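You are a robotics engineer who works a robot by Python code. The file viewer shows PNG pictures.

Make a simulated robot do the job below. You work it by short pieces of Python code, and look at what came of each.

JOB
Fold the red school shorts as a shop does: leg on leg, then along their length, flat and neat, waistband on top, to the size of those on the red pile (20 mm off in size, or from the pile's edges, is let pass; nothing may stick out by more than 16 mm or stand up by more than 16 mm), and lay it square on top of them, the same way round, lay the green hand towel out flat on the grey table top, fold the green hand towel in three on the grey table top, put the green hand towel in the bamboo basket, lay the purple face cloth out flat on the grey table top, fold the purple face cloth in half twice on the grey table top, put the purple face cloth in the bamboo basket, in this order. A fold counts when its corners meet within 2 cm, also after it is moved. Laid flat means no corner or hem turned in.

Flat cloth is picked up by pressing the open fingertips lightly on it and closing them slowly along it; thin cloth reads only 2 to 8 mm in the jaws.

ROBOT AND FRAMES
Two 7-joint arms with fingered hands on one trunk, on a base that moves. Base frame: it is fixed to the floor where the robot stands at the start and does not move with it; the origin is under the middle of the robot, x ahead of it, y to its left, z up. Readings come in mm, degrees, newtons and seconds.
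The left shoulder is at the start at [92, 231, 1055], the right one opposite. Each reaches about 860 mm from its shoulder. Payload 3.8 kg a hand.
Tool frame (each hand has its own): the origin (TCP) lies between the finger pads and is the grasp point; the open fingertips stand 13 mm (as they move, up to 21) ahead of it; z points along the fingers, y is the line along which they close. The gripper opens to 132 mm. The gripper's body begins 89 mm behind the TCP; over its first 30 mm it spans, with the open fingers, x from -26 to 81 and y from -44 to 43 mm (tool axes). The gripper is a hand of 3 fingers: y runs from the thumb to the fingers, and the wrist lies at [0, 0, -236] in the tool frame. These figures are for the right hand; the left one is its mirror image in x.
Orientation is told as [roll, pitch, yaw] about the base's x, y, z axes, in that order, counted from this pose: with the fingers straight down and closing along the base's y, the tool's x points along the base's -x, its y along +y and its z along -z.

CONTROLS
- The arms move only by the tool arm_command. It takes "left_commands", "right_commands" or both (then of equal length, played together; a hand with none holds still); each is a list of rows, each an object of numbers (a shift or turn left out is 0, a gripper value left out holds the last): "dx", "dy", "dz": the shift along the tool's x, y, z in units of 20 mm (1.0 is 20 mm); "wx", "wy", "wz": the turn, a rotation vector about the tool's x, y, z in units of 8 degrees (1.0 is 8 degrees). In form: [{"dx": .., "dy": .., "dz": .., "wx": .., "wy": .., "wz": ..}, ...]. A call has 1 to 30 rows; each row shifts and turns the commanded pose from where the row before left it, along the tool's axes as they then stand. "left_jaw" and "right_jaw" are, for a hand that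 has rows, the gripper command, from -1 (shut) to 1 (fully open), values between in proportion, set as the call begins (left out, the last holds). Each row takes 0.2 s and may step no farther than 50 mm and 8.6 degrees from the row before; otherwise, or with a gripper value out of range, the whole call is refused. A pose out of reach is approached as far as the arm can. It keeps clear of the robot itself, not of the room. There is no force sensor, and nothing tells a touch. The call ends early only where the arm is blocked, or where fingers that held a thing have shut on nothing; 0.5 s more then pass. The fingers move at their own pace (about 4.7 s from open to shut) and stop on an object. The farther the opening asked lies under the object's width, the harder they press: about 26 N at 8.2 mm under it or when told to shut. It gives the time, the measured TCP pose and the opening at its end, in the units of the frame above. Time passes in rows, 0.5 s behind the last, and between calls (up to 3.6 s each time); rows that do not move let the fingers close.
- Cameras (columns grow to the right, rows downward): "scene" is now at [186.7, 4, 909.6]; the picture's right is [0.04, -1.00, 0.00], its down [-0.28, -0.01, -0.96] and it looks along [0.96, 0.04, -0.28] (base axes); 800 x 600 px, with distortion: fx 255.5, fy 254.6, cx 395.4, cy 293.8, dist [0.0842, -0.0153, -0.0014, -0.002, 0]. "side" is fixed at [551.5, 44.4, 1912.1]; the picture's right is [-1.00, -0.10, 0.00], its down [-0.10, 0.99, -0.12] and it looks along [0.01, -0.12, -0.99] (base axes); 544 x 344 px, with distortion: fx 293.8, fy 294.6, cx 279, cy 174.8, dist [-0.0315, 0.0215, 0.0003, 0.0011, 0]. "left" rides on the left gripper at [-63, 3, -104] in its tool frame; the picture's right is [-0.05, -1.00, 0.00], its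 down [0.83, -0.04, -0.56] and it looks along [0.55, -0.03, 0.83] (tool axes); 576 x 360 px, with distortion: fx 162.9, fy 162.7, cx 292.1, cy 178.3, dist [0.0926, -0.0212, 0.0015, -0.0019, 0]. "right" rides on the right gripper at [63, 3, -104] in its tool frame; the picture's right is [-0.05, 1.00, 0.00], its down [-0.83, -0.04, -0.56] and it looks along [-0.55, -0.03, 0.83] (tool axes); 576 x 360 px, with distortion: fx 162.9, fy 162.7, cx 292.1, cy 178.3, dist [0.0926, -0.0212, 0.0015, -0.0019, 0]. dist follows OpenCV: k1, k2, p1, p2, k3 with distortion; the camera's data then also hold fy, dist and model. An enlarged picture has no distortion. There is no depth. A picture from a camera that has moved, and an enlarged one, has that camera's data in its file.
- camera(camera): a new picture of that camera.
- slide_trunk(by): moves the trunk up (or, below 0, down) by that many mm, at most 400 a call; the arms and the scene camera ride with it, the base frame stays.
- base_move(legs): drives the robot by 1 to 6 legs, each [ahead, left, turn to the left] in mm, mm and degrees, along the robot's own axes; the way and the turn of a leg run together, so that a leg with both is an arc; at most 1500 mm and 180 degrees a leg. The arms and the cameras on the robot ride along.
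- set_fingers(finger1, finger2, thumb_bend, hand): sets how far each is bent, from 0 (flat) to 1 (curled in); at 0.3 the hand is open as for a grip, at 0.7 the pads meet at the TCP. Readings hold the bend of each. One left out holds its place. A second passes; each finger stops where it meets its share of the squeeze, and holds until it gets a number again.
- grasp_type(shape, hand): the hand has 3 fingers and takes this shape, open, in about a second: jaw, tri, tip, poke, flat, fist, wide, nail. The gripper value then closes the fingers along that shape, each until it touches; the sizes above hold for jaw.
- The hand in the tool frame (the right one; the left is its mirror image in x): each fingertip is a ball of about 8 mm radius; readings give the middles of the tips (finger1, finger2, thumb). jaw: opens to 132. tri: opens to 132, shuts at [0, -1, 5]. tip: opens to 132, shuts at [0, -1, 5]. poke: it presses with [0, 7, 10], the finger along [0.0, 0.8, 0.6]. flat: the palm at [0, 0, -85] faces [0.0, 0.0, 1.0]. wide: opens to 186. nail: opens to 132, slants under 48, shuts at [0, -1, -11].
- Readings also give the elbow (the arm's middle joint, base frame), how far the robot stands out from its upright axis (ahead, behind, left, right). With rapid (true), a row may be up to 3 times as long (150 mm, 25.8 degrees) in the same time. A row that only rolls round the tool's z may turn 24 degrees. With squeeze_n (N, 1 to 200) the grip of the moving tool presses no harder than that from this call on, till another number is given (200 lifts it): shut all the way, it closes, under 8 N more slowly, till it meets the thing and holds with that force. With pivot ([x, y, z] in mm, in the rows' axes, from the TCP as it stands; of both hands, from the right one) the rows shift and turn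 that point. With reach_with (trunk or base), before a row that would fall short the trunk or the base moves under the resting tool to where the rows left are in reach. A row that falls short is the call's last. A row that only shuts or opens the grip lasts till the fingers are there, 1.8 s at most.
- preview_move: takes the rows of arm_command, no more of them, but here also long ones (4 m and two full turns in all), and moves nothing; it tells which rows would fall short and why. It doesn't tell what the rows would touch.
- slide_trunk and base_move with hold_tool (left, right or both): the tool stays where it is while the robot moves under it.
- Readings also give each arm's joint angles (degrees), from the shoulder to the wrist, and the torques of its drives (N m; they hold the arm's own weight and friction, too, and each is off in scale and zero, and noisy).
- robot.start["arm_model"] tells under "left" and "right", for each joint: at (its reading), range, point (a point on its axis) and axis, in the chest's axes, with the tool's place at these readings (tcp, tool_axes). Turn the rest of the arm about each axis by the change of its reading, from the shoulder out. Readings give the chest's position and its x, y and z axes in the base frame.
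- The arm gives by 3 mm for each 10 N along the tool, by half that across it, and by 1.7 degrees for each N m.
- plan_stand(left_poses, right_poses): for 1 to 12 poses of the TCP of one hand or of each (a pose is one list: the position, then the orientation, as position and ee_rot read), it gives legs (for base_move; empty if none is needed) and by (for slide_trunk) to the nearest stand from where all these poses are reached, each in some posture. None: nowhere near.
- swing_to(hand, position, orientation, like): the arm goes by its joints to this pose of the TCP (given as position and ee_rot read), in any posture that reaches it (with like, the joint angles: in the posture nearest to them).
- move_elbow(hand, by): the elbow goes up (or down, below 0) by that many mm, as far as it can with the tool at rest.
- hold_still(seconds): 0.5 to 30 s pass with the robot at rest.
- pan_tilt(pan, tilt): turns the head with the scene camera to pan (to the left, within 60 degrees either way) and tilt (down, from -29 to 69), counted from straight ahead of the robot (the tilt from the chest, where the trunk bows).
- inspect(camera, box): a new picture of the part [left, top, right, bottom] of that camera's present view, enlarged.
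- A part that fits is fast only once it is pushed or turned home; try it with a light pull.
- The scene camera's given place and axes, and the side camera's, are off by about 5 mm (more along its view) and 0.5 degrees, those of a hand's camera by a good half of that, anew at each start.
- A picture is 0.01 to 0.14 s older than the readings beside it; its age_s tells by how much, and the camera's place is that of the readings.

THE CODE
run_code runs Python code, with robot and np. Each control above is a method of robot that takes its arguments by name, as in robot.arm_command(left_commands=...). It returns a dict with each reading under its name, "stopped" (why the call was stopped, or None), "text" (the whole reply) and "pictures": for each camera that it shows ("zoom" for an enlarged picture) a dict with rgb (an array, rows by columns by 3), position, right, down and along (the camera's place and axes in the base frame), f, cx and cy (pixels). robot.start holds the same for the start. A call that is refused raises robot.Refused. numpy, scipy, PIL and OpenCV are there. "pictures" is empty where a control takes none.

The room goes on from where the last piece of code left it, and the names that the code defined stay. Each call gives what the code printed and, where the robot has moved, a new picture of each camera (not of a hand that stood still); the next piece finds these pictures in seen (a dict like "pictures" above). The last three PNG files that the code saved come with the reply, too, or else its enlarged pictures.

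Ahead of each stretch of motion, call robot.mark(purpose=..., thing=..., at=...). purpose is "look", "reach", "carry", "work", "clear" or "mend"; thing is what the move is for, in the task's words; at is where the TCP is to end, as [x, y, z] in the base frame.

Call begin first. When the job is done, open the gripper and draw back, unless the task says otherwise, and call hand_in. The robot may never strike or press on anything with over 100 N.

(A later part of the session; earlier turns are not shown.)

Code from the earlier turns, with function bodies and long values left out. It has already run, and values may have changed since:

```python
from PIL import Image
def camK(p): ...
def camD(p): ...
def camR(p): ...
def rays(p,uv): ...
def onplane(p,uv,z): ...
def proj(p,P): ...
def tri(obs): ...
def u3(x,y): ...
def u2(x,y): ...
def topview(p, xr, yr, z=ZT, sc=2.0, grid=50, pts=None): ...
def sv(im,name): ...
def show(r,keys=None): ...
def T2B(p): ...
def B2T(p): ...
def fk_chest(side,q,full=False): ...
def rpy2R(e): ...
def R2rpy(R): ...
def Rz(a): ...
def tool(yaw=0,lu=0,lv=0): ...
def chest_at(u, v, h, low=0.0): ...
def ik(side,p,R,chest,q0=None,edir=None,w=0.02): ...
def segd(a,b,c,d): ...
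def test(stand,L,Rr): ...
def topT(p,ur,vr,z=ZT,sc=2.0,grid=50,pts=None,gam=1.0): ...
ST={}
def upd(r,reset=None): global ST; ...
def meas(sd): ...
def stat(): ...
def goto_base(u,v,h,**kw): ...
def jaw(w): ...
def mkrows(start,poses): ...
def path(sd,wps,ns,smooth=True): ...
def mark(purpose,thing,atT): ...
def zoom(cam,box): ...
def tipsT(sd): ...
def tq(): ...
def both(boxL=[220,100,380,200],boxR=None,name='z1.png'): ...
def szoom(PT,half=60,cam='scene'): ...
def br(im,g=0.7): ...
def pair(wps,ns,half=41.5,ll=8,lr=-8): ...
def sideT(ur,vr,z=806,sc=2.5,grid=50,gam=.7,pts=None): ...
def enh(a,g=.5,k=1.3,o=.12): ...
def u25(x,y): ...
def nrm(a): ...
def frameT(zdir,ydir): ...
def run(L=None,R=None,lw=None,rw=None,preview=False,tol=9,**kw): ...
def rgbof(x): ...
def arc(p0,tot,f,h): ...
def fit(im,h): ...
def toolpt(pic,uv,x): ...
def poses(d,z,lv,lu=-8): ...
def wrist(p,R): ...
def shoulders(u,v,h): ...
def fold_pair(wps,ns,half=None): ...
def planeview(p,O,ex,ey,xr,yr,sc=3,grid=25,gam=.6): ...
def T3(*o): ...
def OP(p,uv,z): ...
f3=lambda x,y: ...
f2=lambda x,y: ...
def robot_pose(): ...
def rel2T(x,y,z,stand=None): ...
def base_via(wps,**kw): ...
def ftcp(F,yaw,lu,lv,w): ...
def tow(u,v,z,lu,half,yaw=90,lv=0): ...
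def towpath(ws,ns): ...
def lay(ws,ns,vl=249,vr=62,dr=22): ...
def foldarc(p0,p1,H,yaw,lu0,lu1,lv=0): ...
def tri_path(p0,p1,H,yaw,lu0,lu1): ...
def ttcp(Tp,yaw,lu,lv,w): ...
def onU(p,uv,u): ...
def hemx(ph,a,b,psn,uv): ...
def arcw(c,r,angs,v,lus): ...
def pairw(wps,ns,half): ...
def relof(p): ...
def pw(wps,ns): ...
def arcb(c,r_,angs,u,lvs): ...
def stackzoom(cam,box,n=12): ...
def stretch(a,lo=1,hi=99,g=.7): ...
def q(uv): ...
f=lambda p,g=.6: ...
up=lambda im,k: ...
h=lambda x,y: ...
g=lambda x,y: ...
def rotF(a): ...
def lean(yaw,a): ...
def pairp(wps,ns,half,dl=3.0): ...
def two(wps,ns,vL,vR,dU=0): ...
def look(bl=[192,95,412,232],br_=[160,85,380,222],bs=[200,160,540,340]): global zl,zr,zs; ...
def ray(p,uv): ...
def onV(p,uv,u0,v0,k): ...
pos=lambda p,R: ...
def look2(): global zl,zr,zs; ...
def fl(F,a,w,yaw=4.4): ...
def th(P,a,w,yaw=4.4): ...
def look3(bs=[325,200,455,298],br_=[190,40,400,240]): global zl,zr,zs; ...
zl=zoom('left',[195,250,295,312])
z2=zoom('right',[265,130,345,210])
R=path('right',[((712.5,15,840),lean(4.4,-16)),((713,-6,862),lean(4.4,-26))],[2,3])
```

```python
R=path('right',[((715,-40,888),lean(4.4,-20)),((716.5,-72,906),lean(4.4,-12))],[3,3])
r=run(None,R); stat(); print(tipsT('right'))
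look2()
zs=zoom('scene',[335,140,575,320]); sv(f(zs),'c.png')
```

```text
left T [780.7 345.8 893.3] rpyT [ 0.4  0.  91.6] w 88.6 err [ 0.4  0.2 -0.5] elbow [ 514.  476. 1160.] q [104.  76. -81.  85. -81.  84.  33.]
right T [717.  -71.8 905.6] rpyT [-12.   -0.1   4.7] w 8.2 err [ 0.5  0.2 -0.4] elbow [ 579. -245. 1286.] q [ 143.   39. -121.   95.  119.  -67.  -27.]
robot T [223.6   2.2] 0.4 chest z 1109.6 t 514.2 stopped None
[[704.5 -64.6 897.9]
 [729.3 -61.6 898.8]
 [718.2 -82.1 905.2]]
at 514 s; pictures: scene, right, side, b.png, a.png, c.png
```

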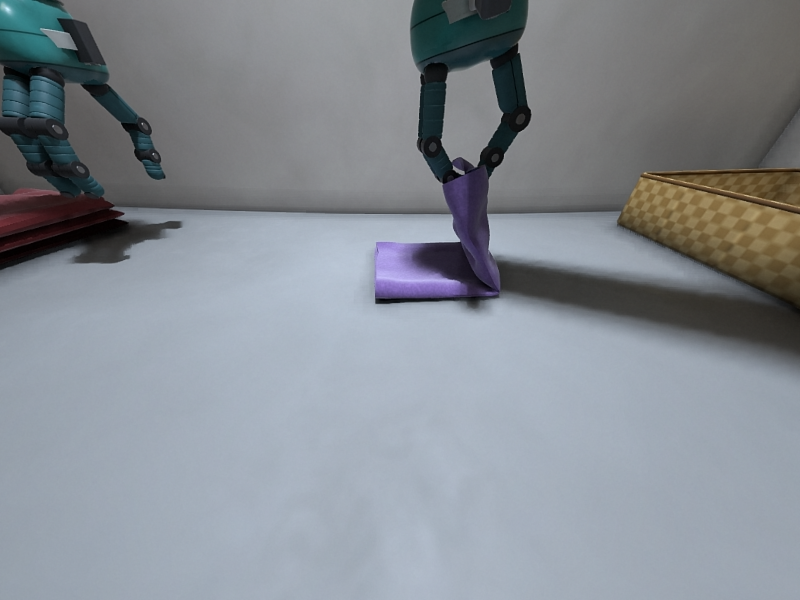

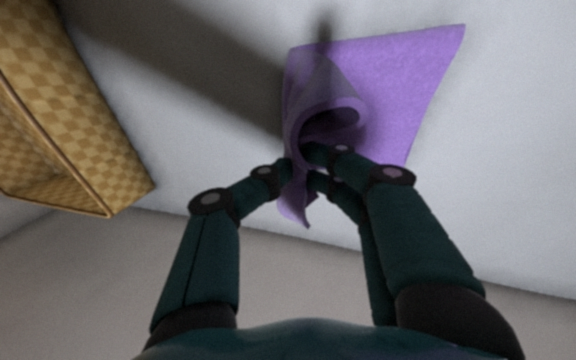

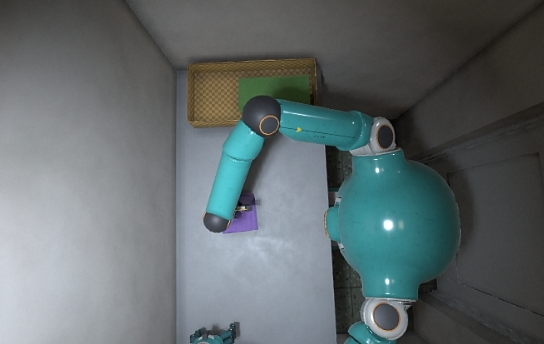

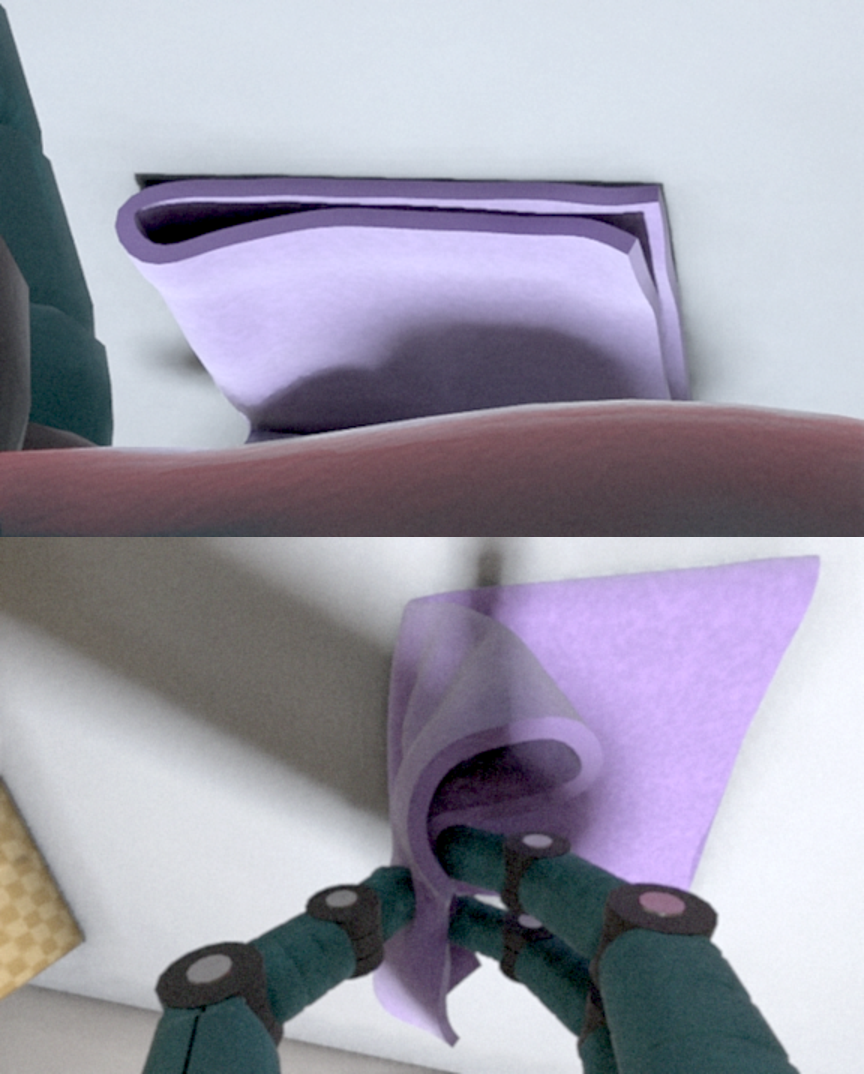

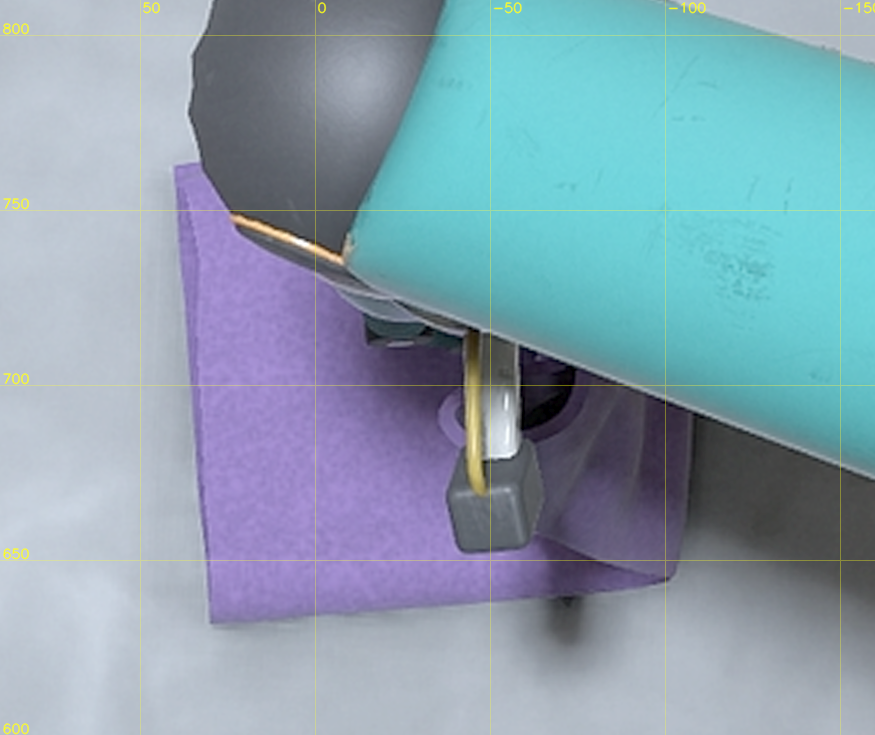

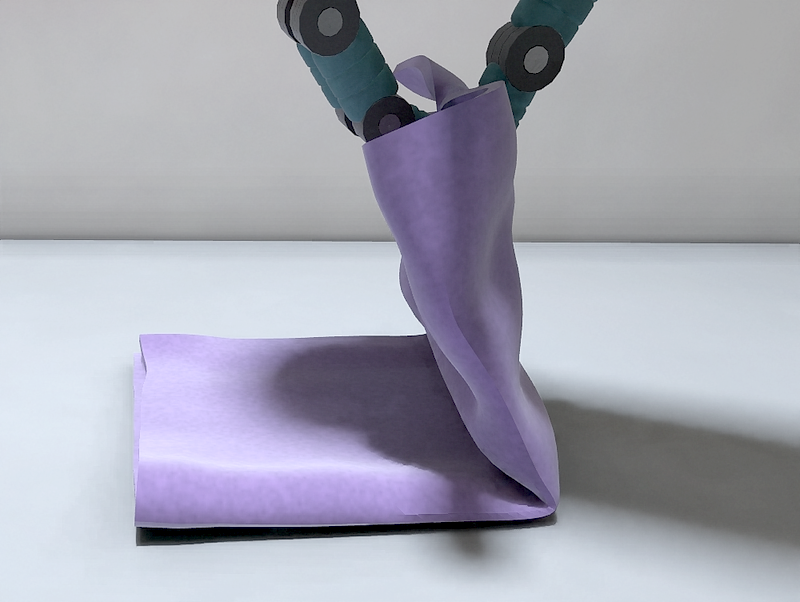

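```python
mark('work','purple face cloth',(707,10,834))
R=path('right',[((713.5,-45,889),lean(4.4,-20)),((710,-17,861),lean(4.4,-28))],[3,3])
r=run(None,R); stat(); print(tipsT('right'))
look2()
```

```text
left T [780.6 345.6 893.5] rpyT [ 0.3  0.  91.6] w 88.6 err [ 0.3  0.1 -0.3] elbow [ 514.  476. 1160.] q [104.  76. -81.  85. -81.  84.  33.]
right T [709.5 -16.5 860.1] rpyT [-28.   -0.1   4.4] w 8.2 err [-0.5  0.5 -0.9] elbow [ 585. -126. 1235.] q [ 138.   16. -123.   78.  120.  -78.  -22.]
robot T [223.6   2.2] 0.4 chest z 1109.8 t 515.9 stopped None
[[696.6 -11.7 851.1]
 [721.1  -8.6 852.2]
 [710.5 -26.3 861.8]]
at 516 s; pictures: scene, right, side, c.png, b.png, a.png
```

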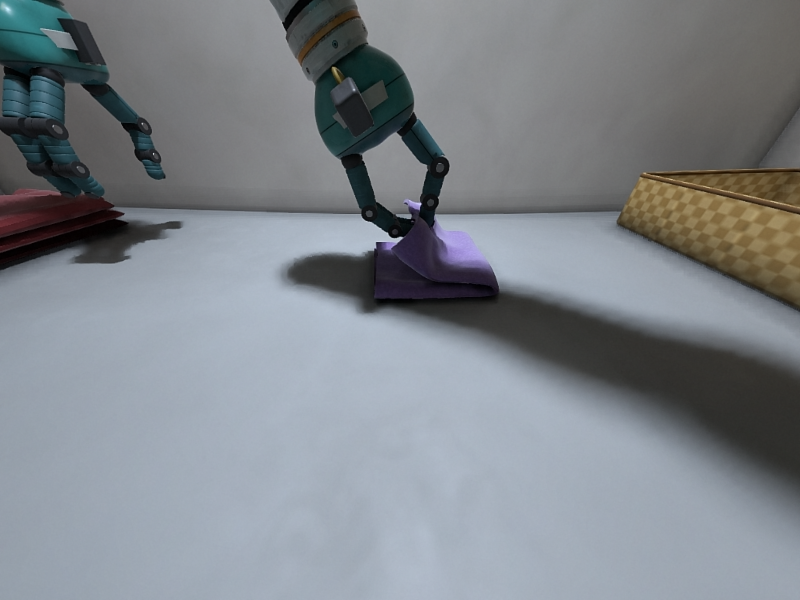

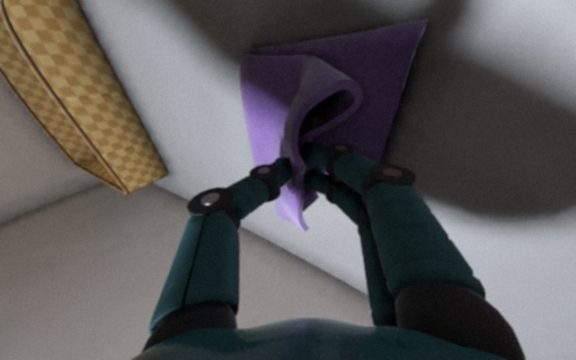

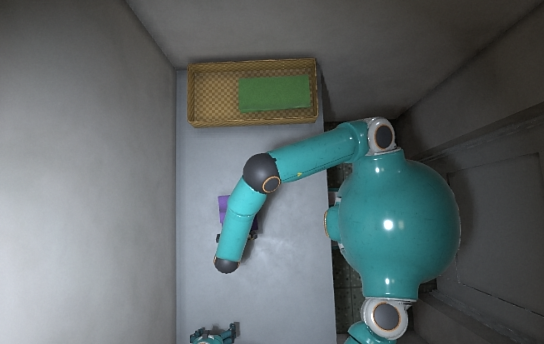

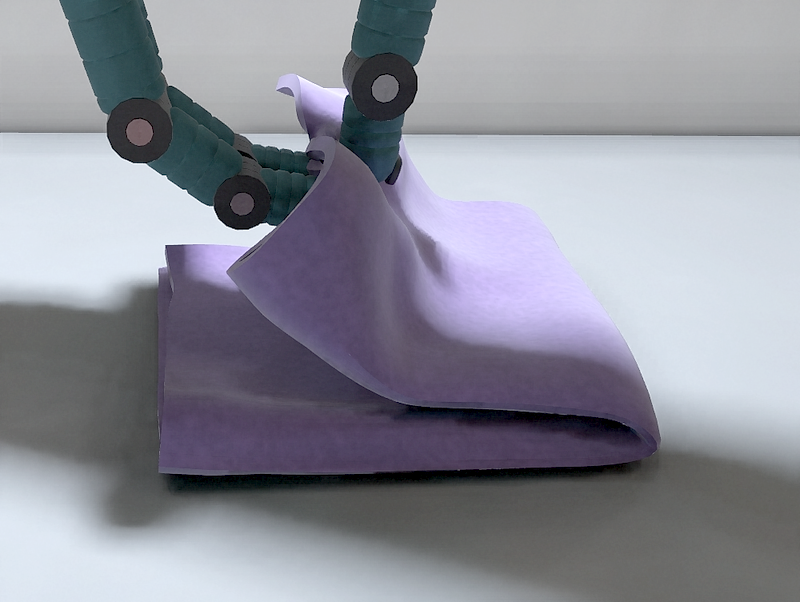

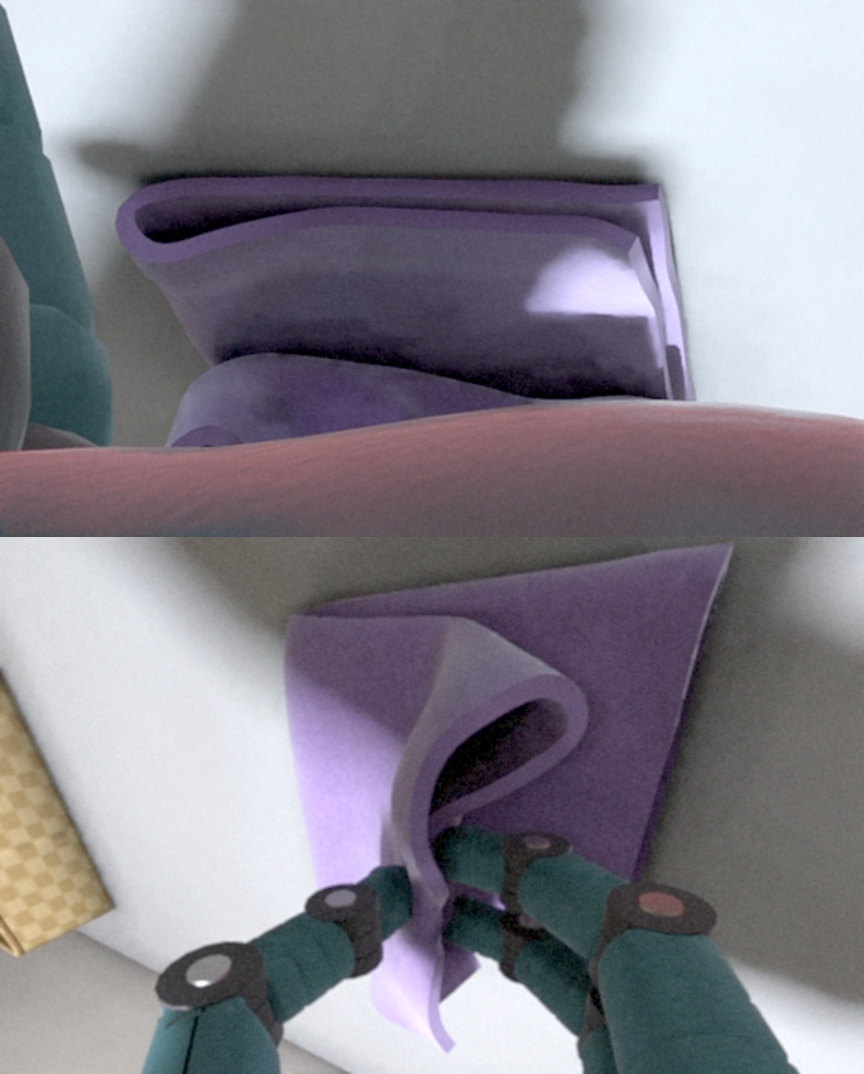

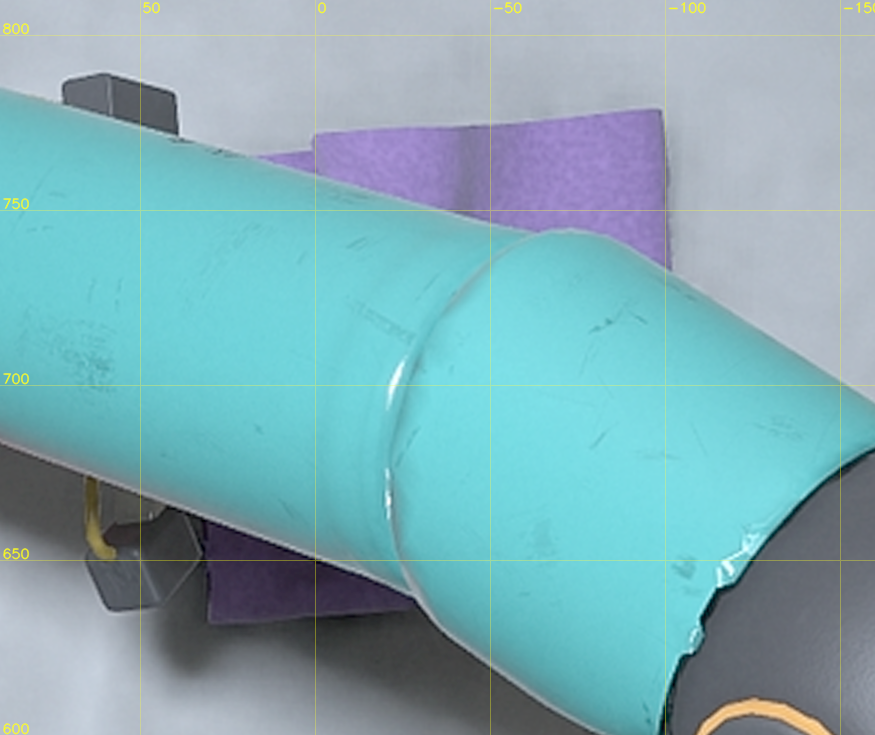

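```python
R=path('right',[((708,-2,851),lean(4.4,-31)),((707,6,839),lean(4.4,-33))],[2,2])
r=run(None,R); stat(); print(tipsT('right'))
look2()
```

```text
left T [780.6 345.9 893.2] rpyT [ 0.4  0.  91.6] w 88.6 err [ 0.4  0.4 -0.6] elbow [ 514.  476. 1160.] q [104.  76. -81.  85. -81.  84.  33.]
right T [707.    7.  838.7] rpyT [-33.    0.1   4.4] w 8.2 err [-0.   1.  -0.3] elbow [ 580.  -87. 1199.] q [ 135.    7. -123.   68.  120.  -83.  -22.]
robot T [223.6   2.2] 0.4 chest z 1109.8 t 517.2 stopped None
[[694.1  11.  829.3]
 [718.6  14.2 830.2]
 [707.9  -2.6 841.3]]
at 517 s; pictures: scene, right, side, c.png, b.png, a.png
```

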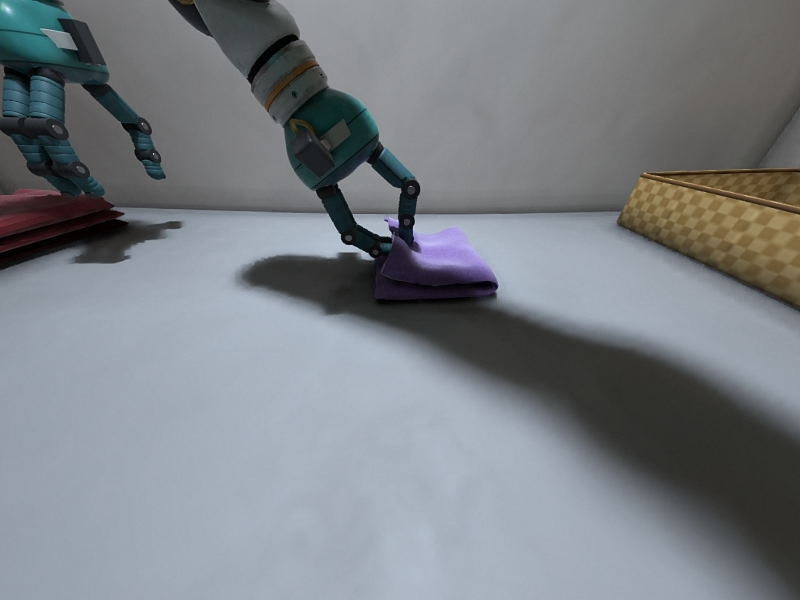

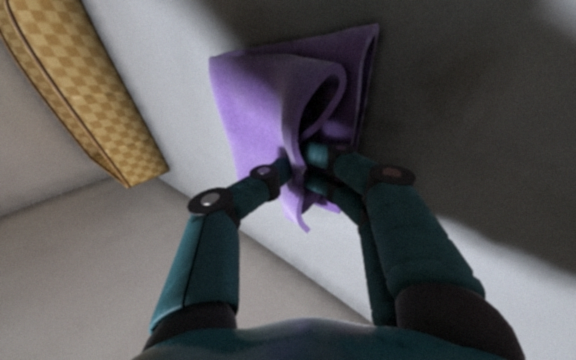

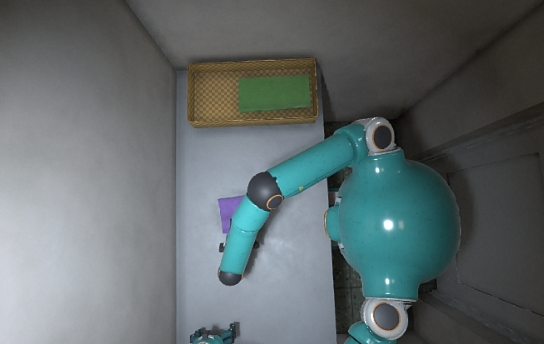

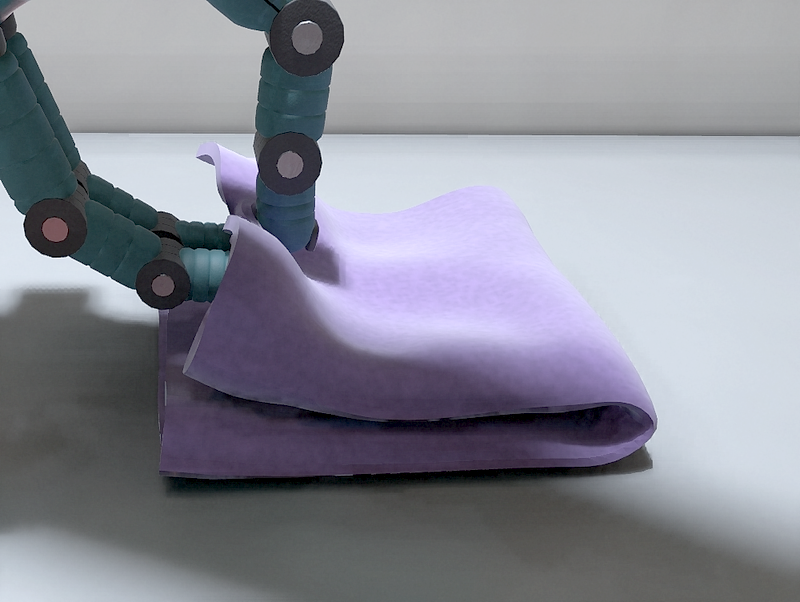

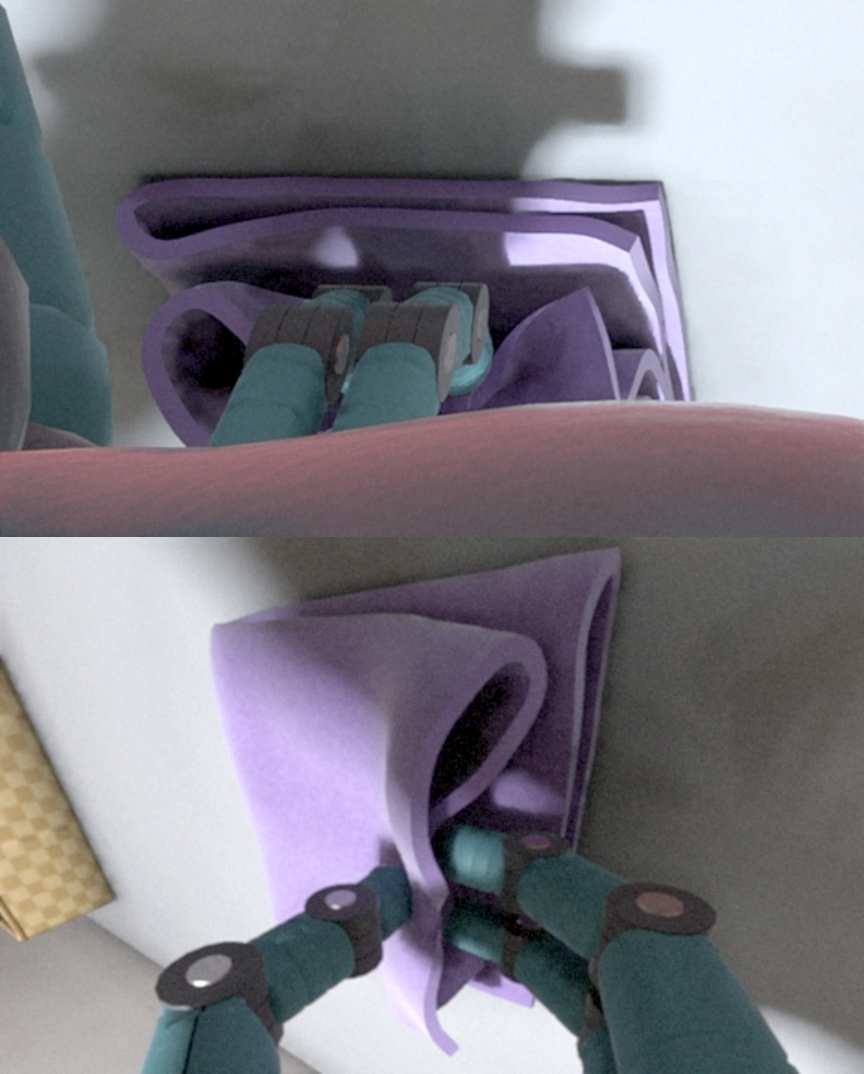

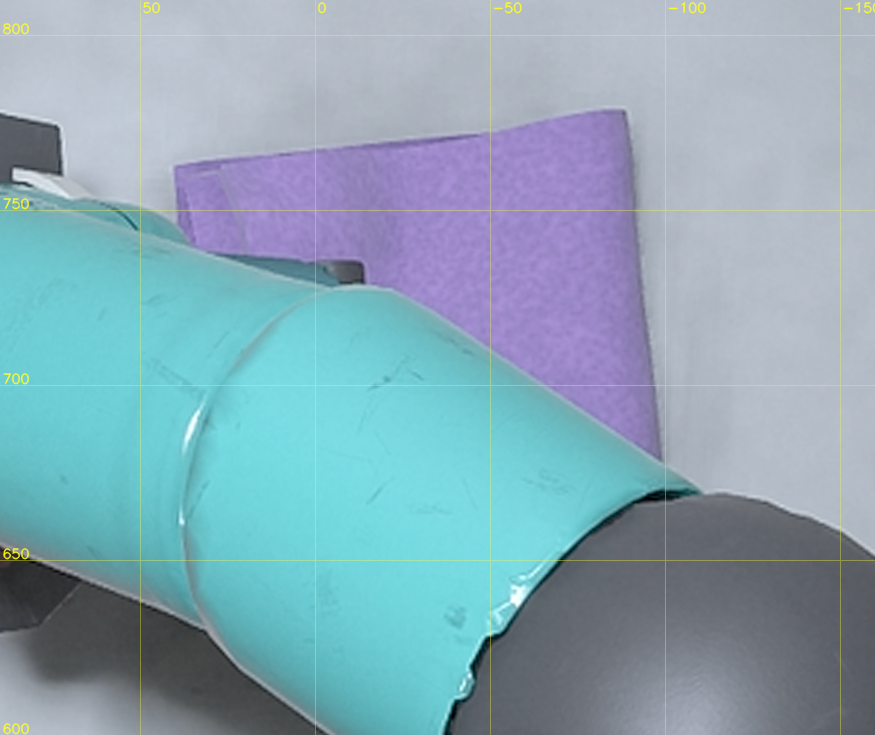

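```python
mark('clear','purple face cloth',(712,32,862))
R=path('right',[fl((704,34,832),-24,24),fl((704,58,834),-16,42),fl((708,66,850),-14,42)],[3,4,3])
r=run(None,R,rw=42); stat(); print(tipsT('right'))
look2()
zl=zoom('left',[195,250,295,312]); sv(np.array(Image.fromarray(f(zl)).resize((1152,716),Image.BICUBIC)),'a.png')
zr=zoom('right',[150,40,400,240]); sv(np.array(Image.fromarray(f(zr)).resize((1152,716),Image.BICUBIC)),'b.png')
```

```text
left T [780.5 345.8 893.3] rpyT [ 0.4  0.  91.6] w 88.6 err [ 0.2  0.3 -0.5] elbow [ 514.  476. 1160.] q [104.  76. -81.  85. -81.  84.  33.]
right T [710.   39.3 861.4] rpyT [-14.1  -0.1   4.4] w 42.0 err [-0.1  0.1 -0.5] elbow [ 589. -137. 1236.] q [ 137.   18. -118.   77.  122.  -70.  -23.]
robot T [223.6   2.2] 0.4 chest z 1110.0 t 519.9 stopped None
[[696.4  64.7 848.5]
 [719.9  67.5 849.4]
 [712.1   9.4 864.3]]
at 520 s; pictures: scene, right, side, c.png, a.png, b.png
```

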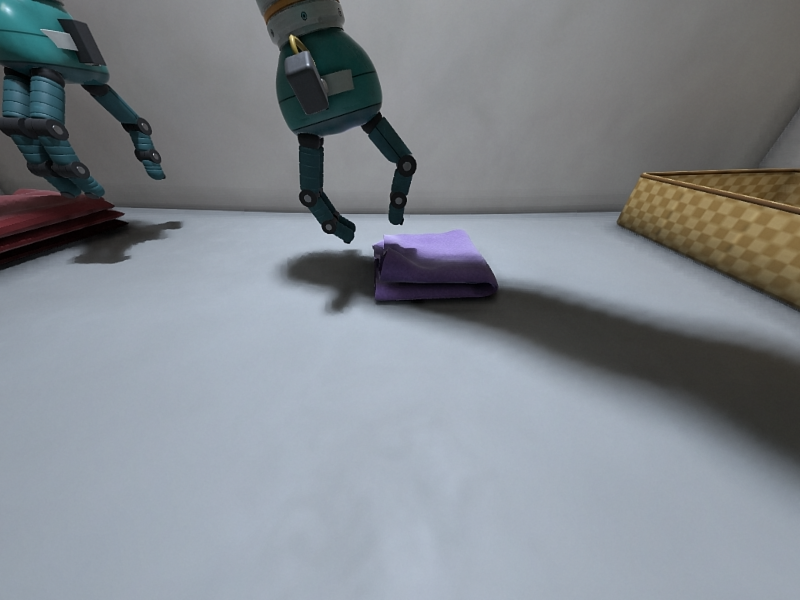

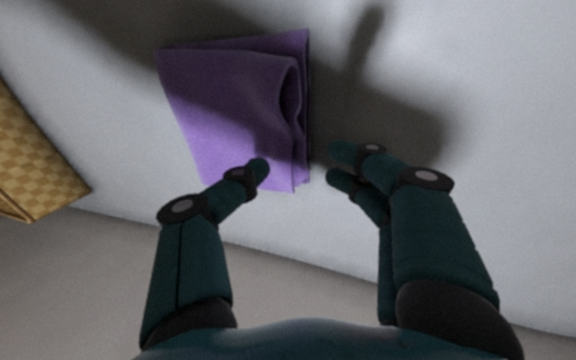

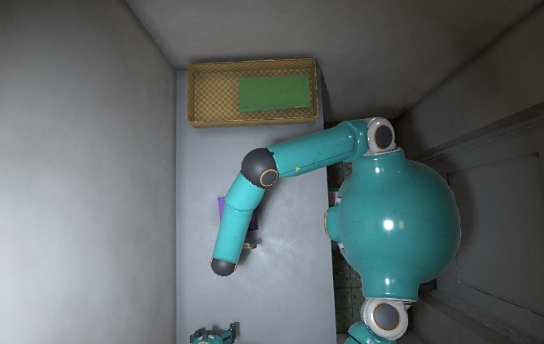

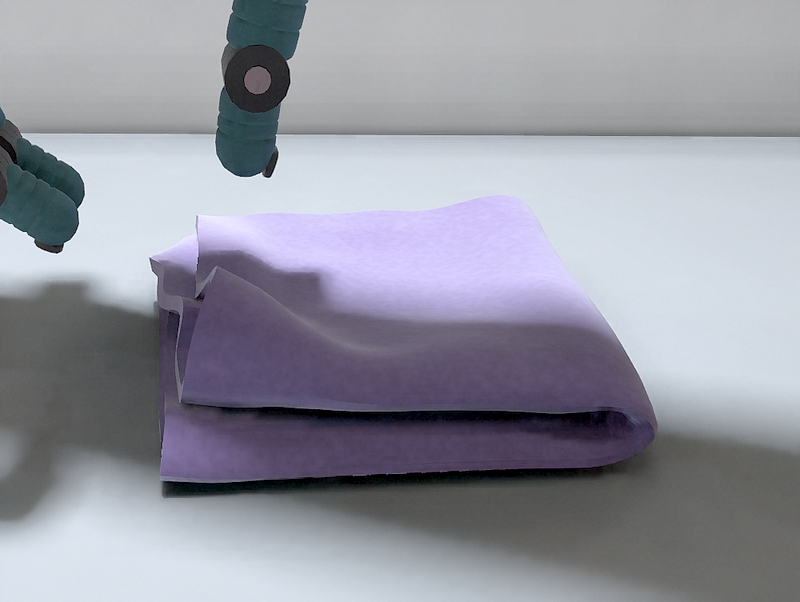

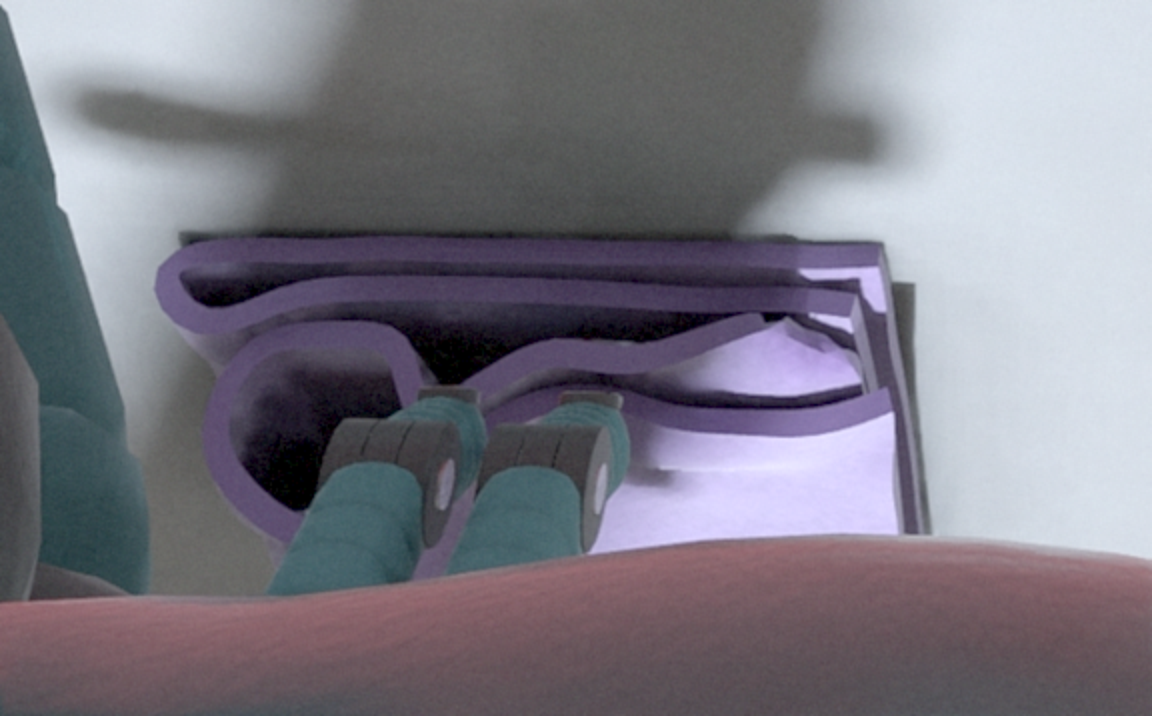

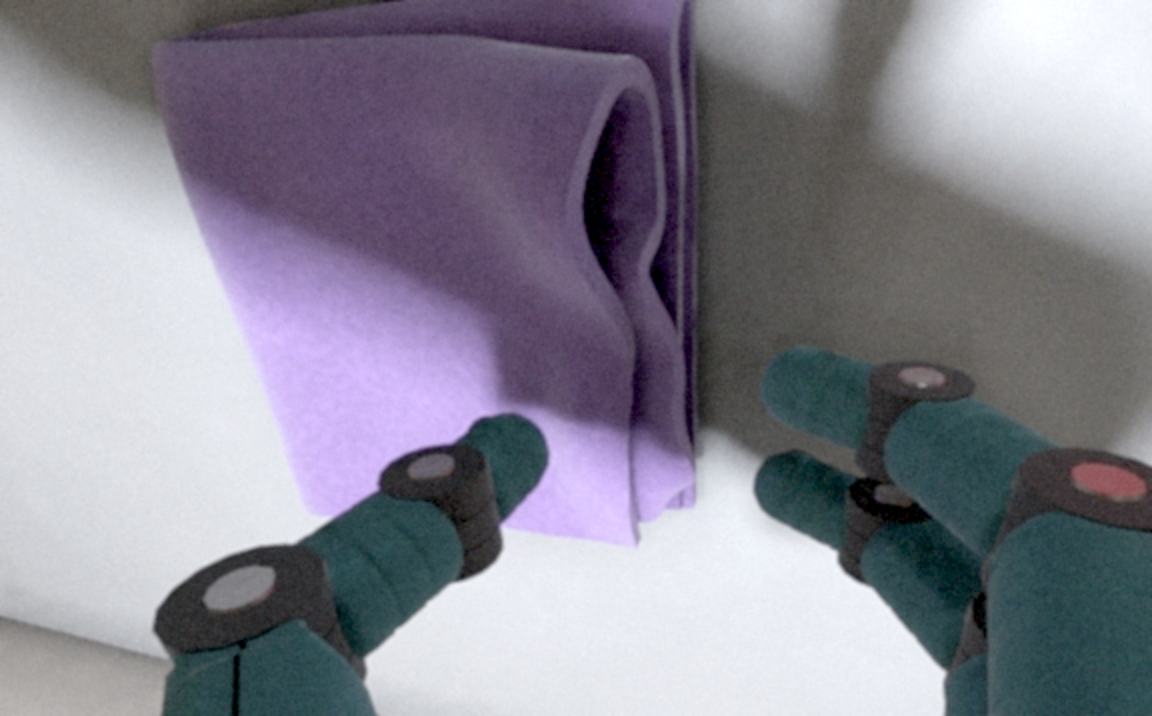

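```python
z1=zoom('left',[248,262,284,292]); z2=zoom('right',[275,160,325,198]); z3=zoom('scene',[364,226,398,256])
sv(np.array(Image.fromarray(f(z1)).resize((1152,716),Image.BICUBIC)),'a.png')
sv(np.array(Image.fromarray(f(z2)).resize((1152,716),Image.BICUBIC)),'b.png')
sv(f(z3),'c.png')
```

```text
at 520 s; pictures: a.png, b.png, c.png
```

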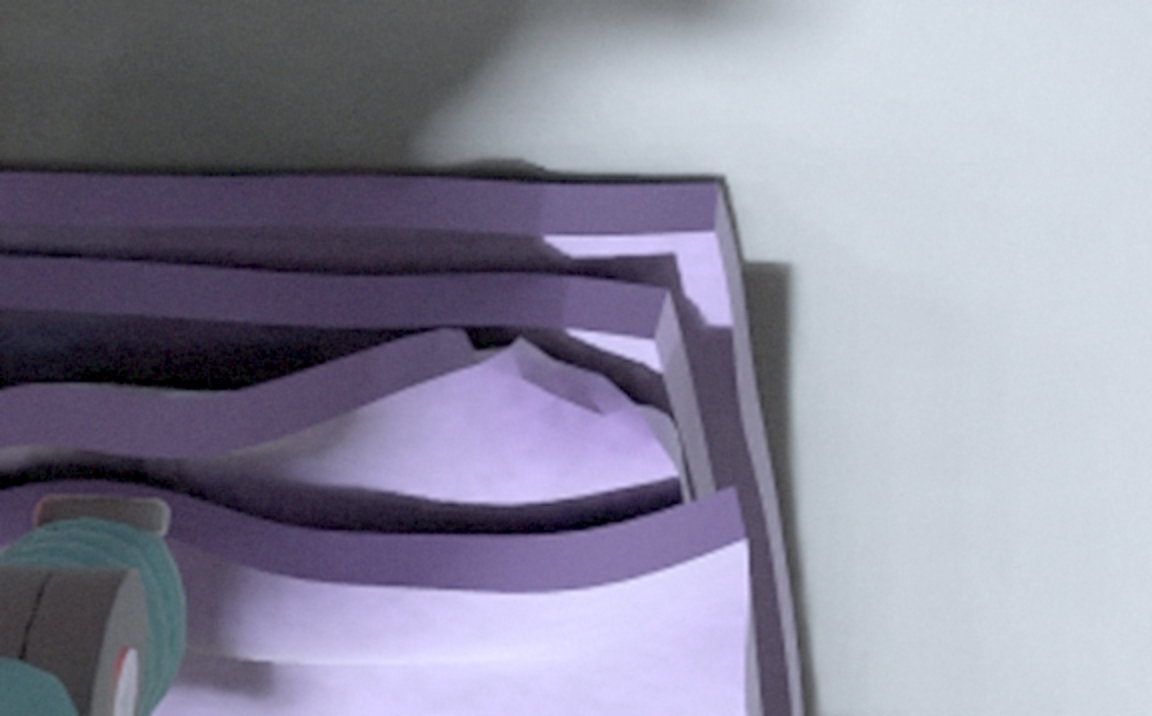

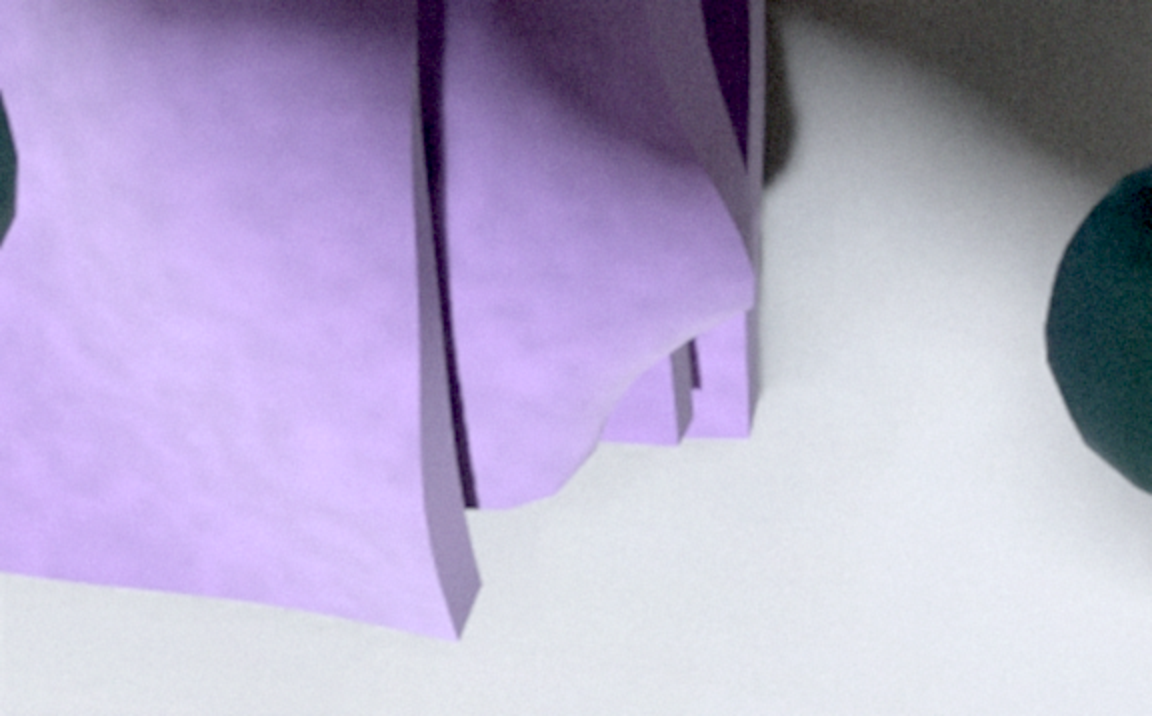

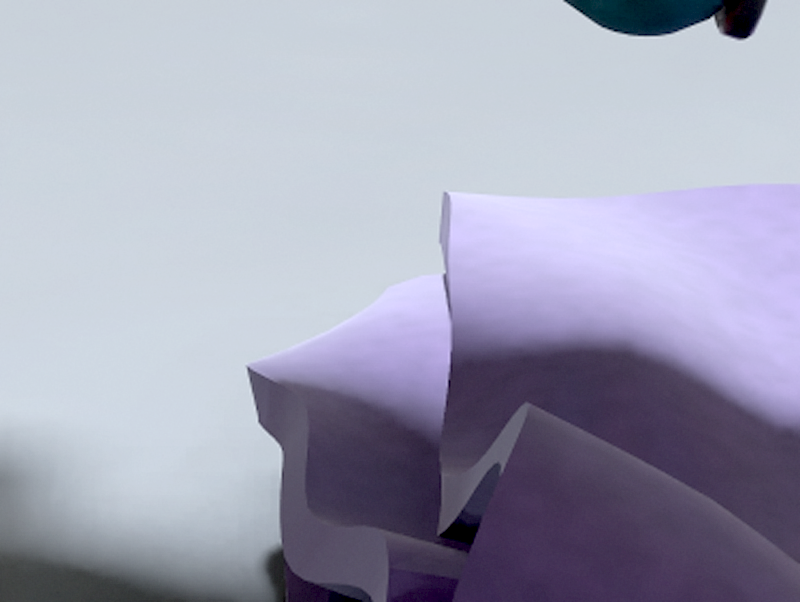

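```python
h=lambda x,y:(x/2,y/2)
print('BL',T3((z1,h(716,232)),(z2,h(750,436))))
print('TL',T3((z1,h(656,340)),(z2,h(678,443))))
print('BR',T3((z1,h(748,538)),(z2,h(458,640))),T3((z3,(450,192)),(z2,h(458,640))))
print('TR hem end',T3((z1,h(520,340)),(z2,h(752,300))),T3((z3,(248,367)),(z2,h(752,300))),T3((z1,h(520,340)),(z3,(248,367))))
print('diag end',T3((z1,h(672,420)),(z2,h(555,492))))
for nm,uv,v0 in [('BL under',(250,175),38),('TL top',(250,325),34),('inner under',(250,390),38),('inner top',(250,455),38),('outer under',(250,520),28),('inner under2',(430,330),42)]:
    print(nm,onV(z1,h(*uv),700,v0,0))
print(proj(z1,T2B(tipsT('right')))*2)
```

```text
BL (array([760.,  46., 810.]), [2.8, 2.8])
TL (array([756.,  43., 818.]), [2.8, 2.8])
BR (array([765.,  32., 828.]), [2.7, 2.7]) (array([770.,  29., 820.]), [3.1, 3.1])
TR hem end (array([744.,  46., 820.]), [3.3, 3.3]) (array([744.,  45., 815.]), [2.9, 2.9]) (array([746.,  41., 817.]), [1.8, 1.8])
diag end (array([758.,  36., 821.]), [2.4, 2.4])
BL under [721.1  38.  805.1]
TL top [722.9  34.  815.7]
inner under [724.5  38.  822.8]
inner top [725.6  38.  827.9]
outer under [725.2  28.  828.5]
inner under2 [739.1  42.  819.3]
[[-214.1  551.7]
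 [  96.4  561. ]
 [   3.4 1111.9]]
at 520 s; pictures: none, as the robot has not moved
```

```python
mark('mend','purple face cloth',fl((728,41,838),-28,42)[0])
R=path('right',[fl((724,62,822),-26,42),fl((726,54,815.5),-28,42),fl((726,48.5,816),-28,42),fl((726.5,44,823),-28,42),fl((727,40,838),-28,42)],[3,2,1,2,3])
r=run(None,R); stat(); print(tipsT('right'))
def look4(bl=[235,255,290,305],br_=[270,150,370,240],bs=[355,205,425,262]):
    global z1,z2,z3
    z1=zoom('left',bl); z2=zoom('right',br_); z3=zoom('scene',bs)
    sv(np.array(Image.fromarray(f(z1)).resize((1152,716),Image.BICUBIC)),'a.png')
    sv(np.array(Image.fromarray(f(z2)).resize((1152,716),Image.BICUBIC)),'b.png')
    sv(f(z3),'c.png')
look4()
```

```text
left T [780.5 345.7 893.3] rpyT [ 0.4  0.  91.6] w 88.6 err [ 0.2  0.2 -0.5] elbow [ 514.  475. 1160.] q [104.  76. -81.  85. -81.  84.  33.]
right T [728.1  17.6 855.7] rpyT [-28.1   0.1   4.3] w 42.0 err [-0.6  0.8 -0.3] elbow [ 582.  -95. 1206.] q [ 135.    9. -122.   64.  122.  -82.  -26.]
robot T [223.6   2.2] 0.4 chest z 1110.6 t 522.4 stopped None
[[714.9  39.1 836.8]
 [738.3  42.1 837.4]
 [730.1 -10.6 865.7]]
at 523 s; pictures: scene, right, side, a.png, b.png, c.png
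```

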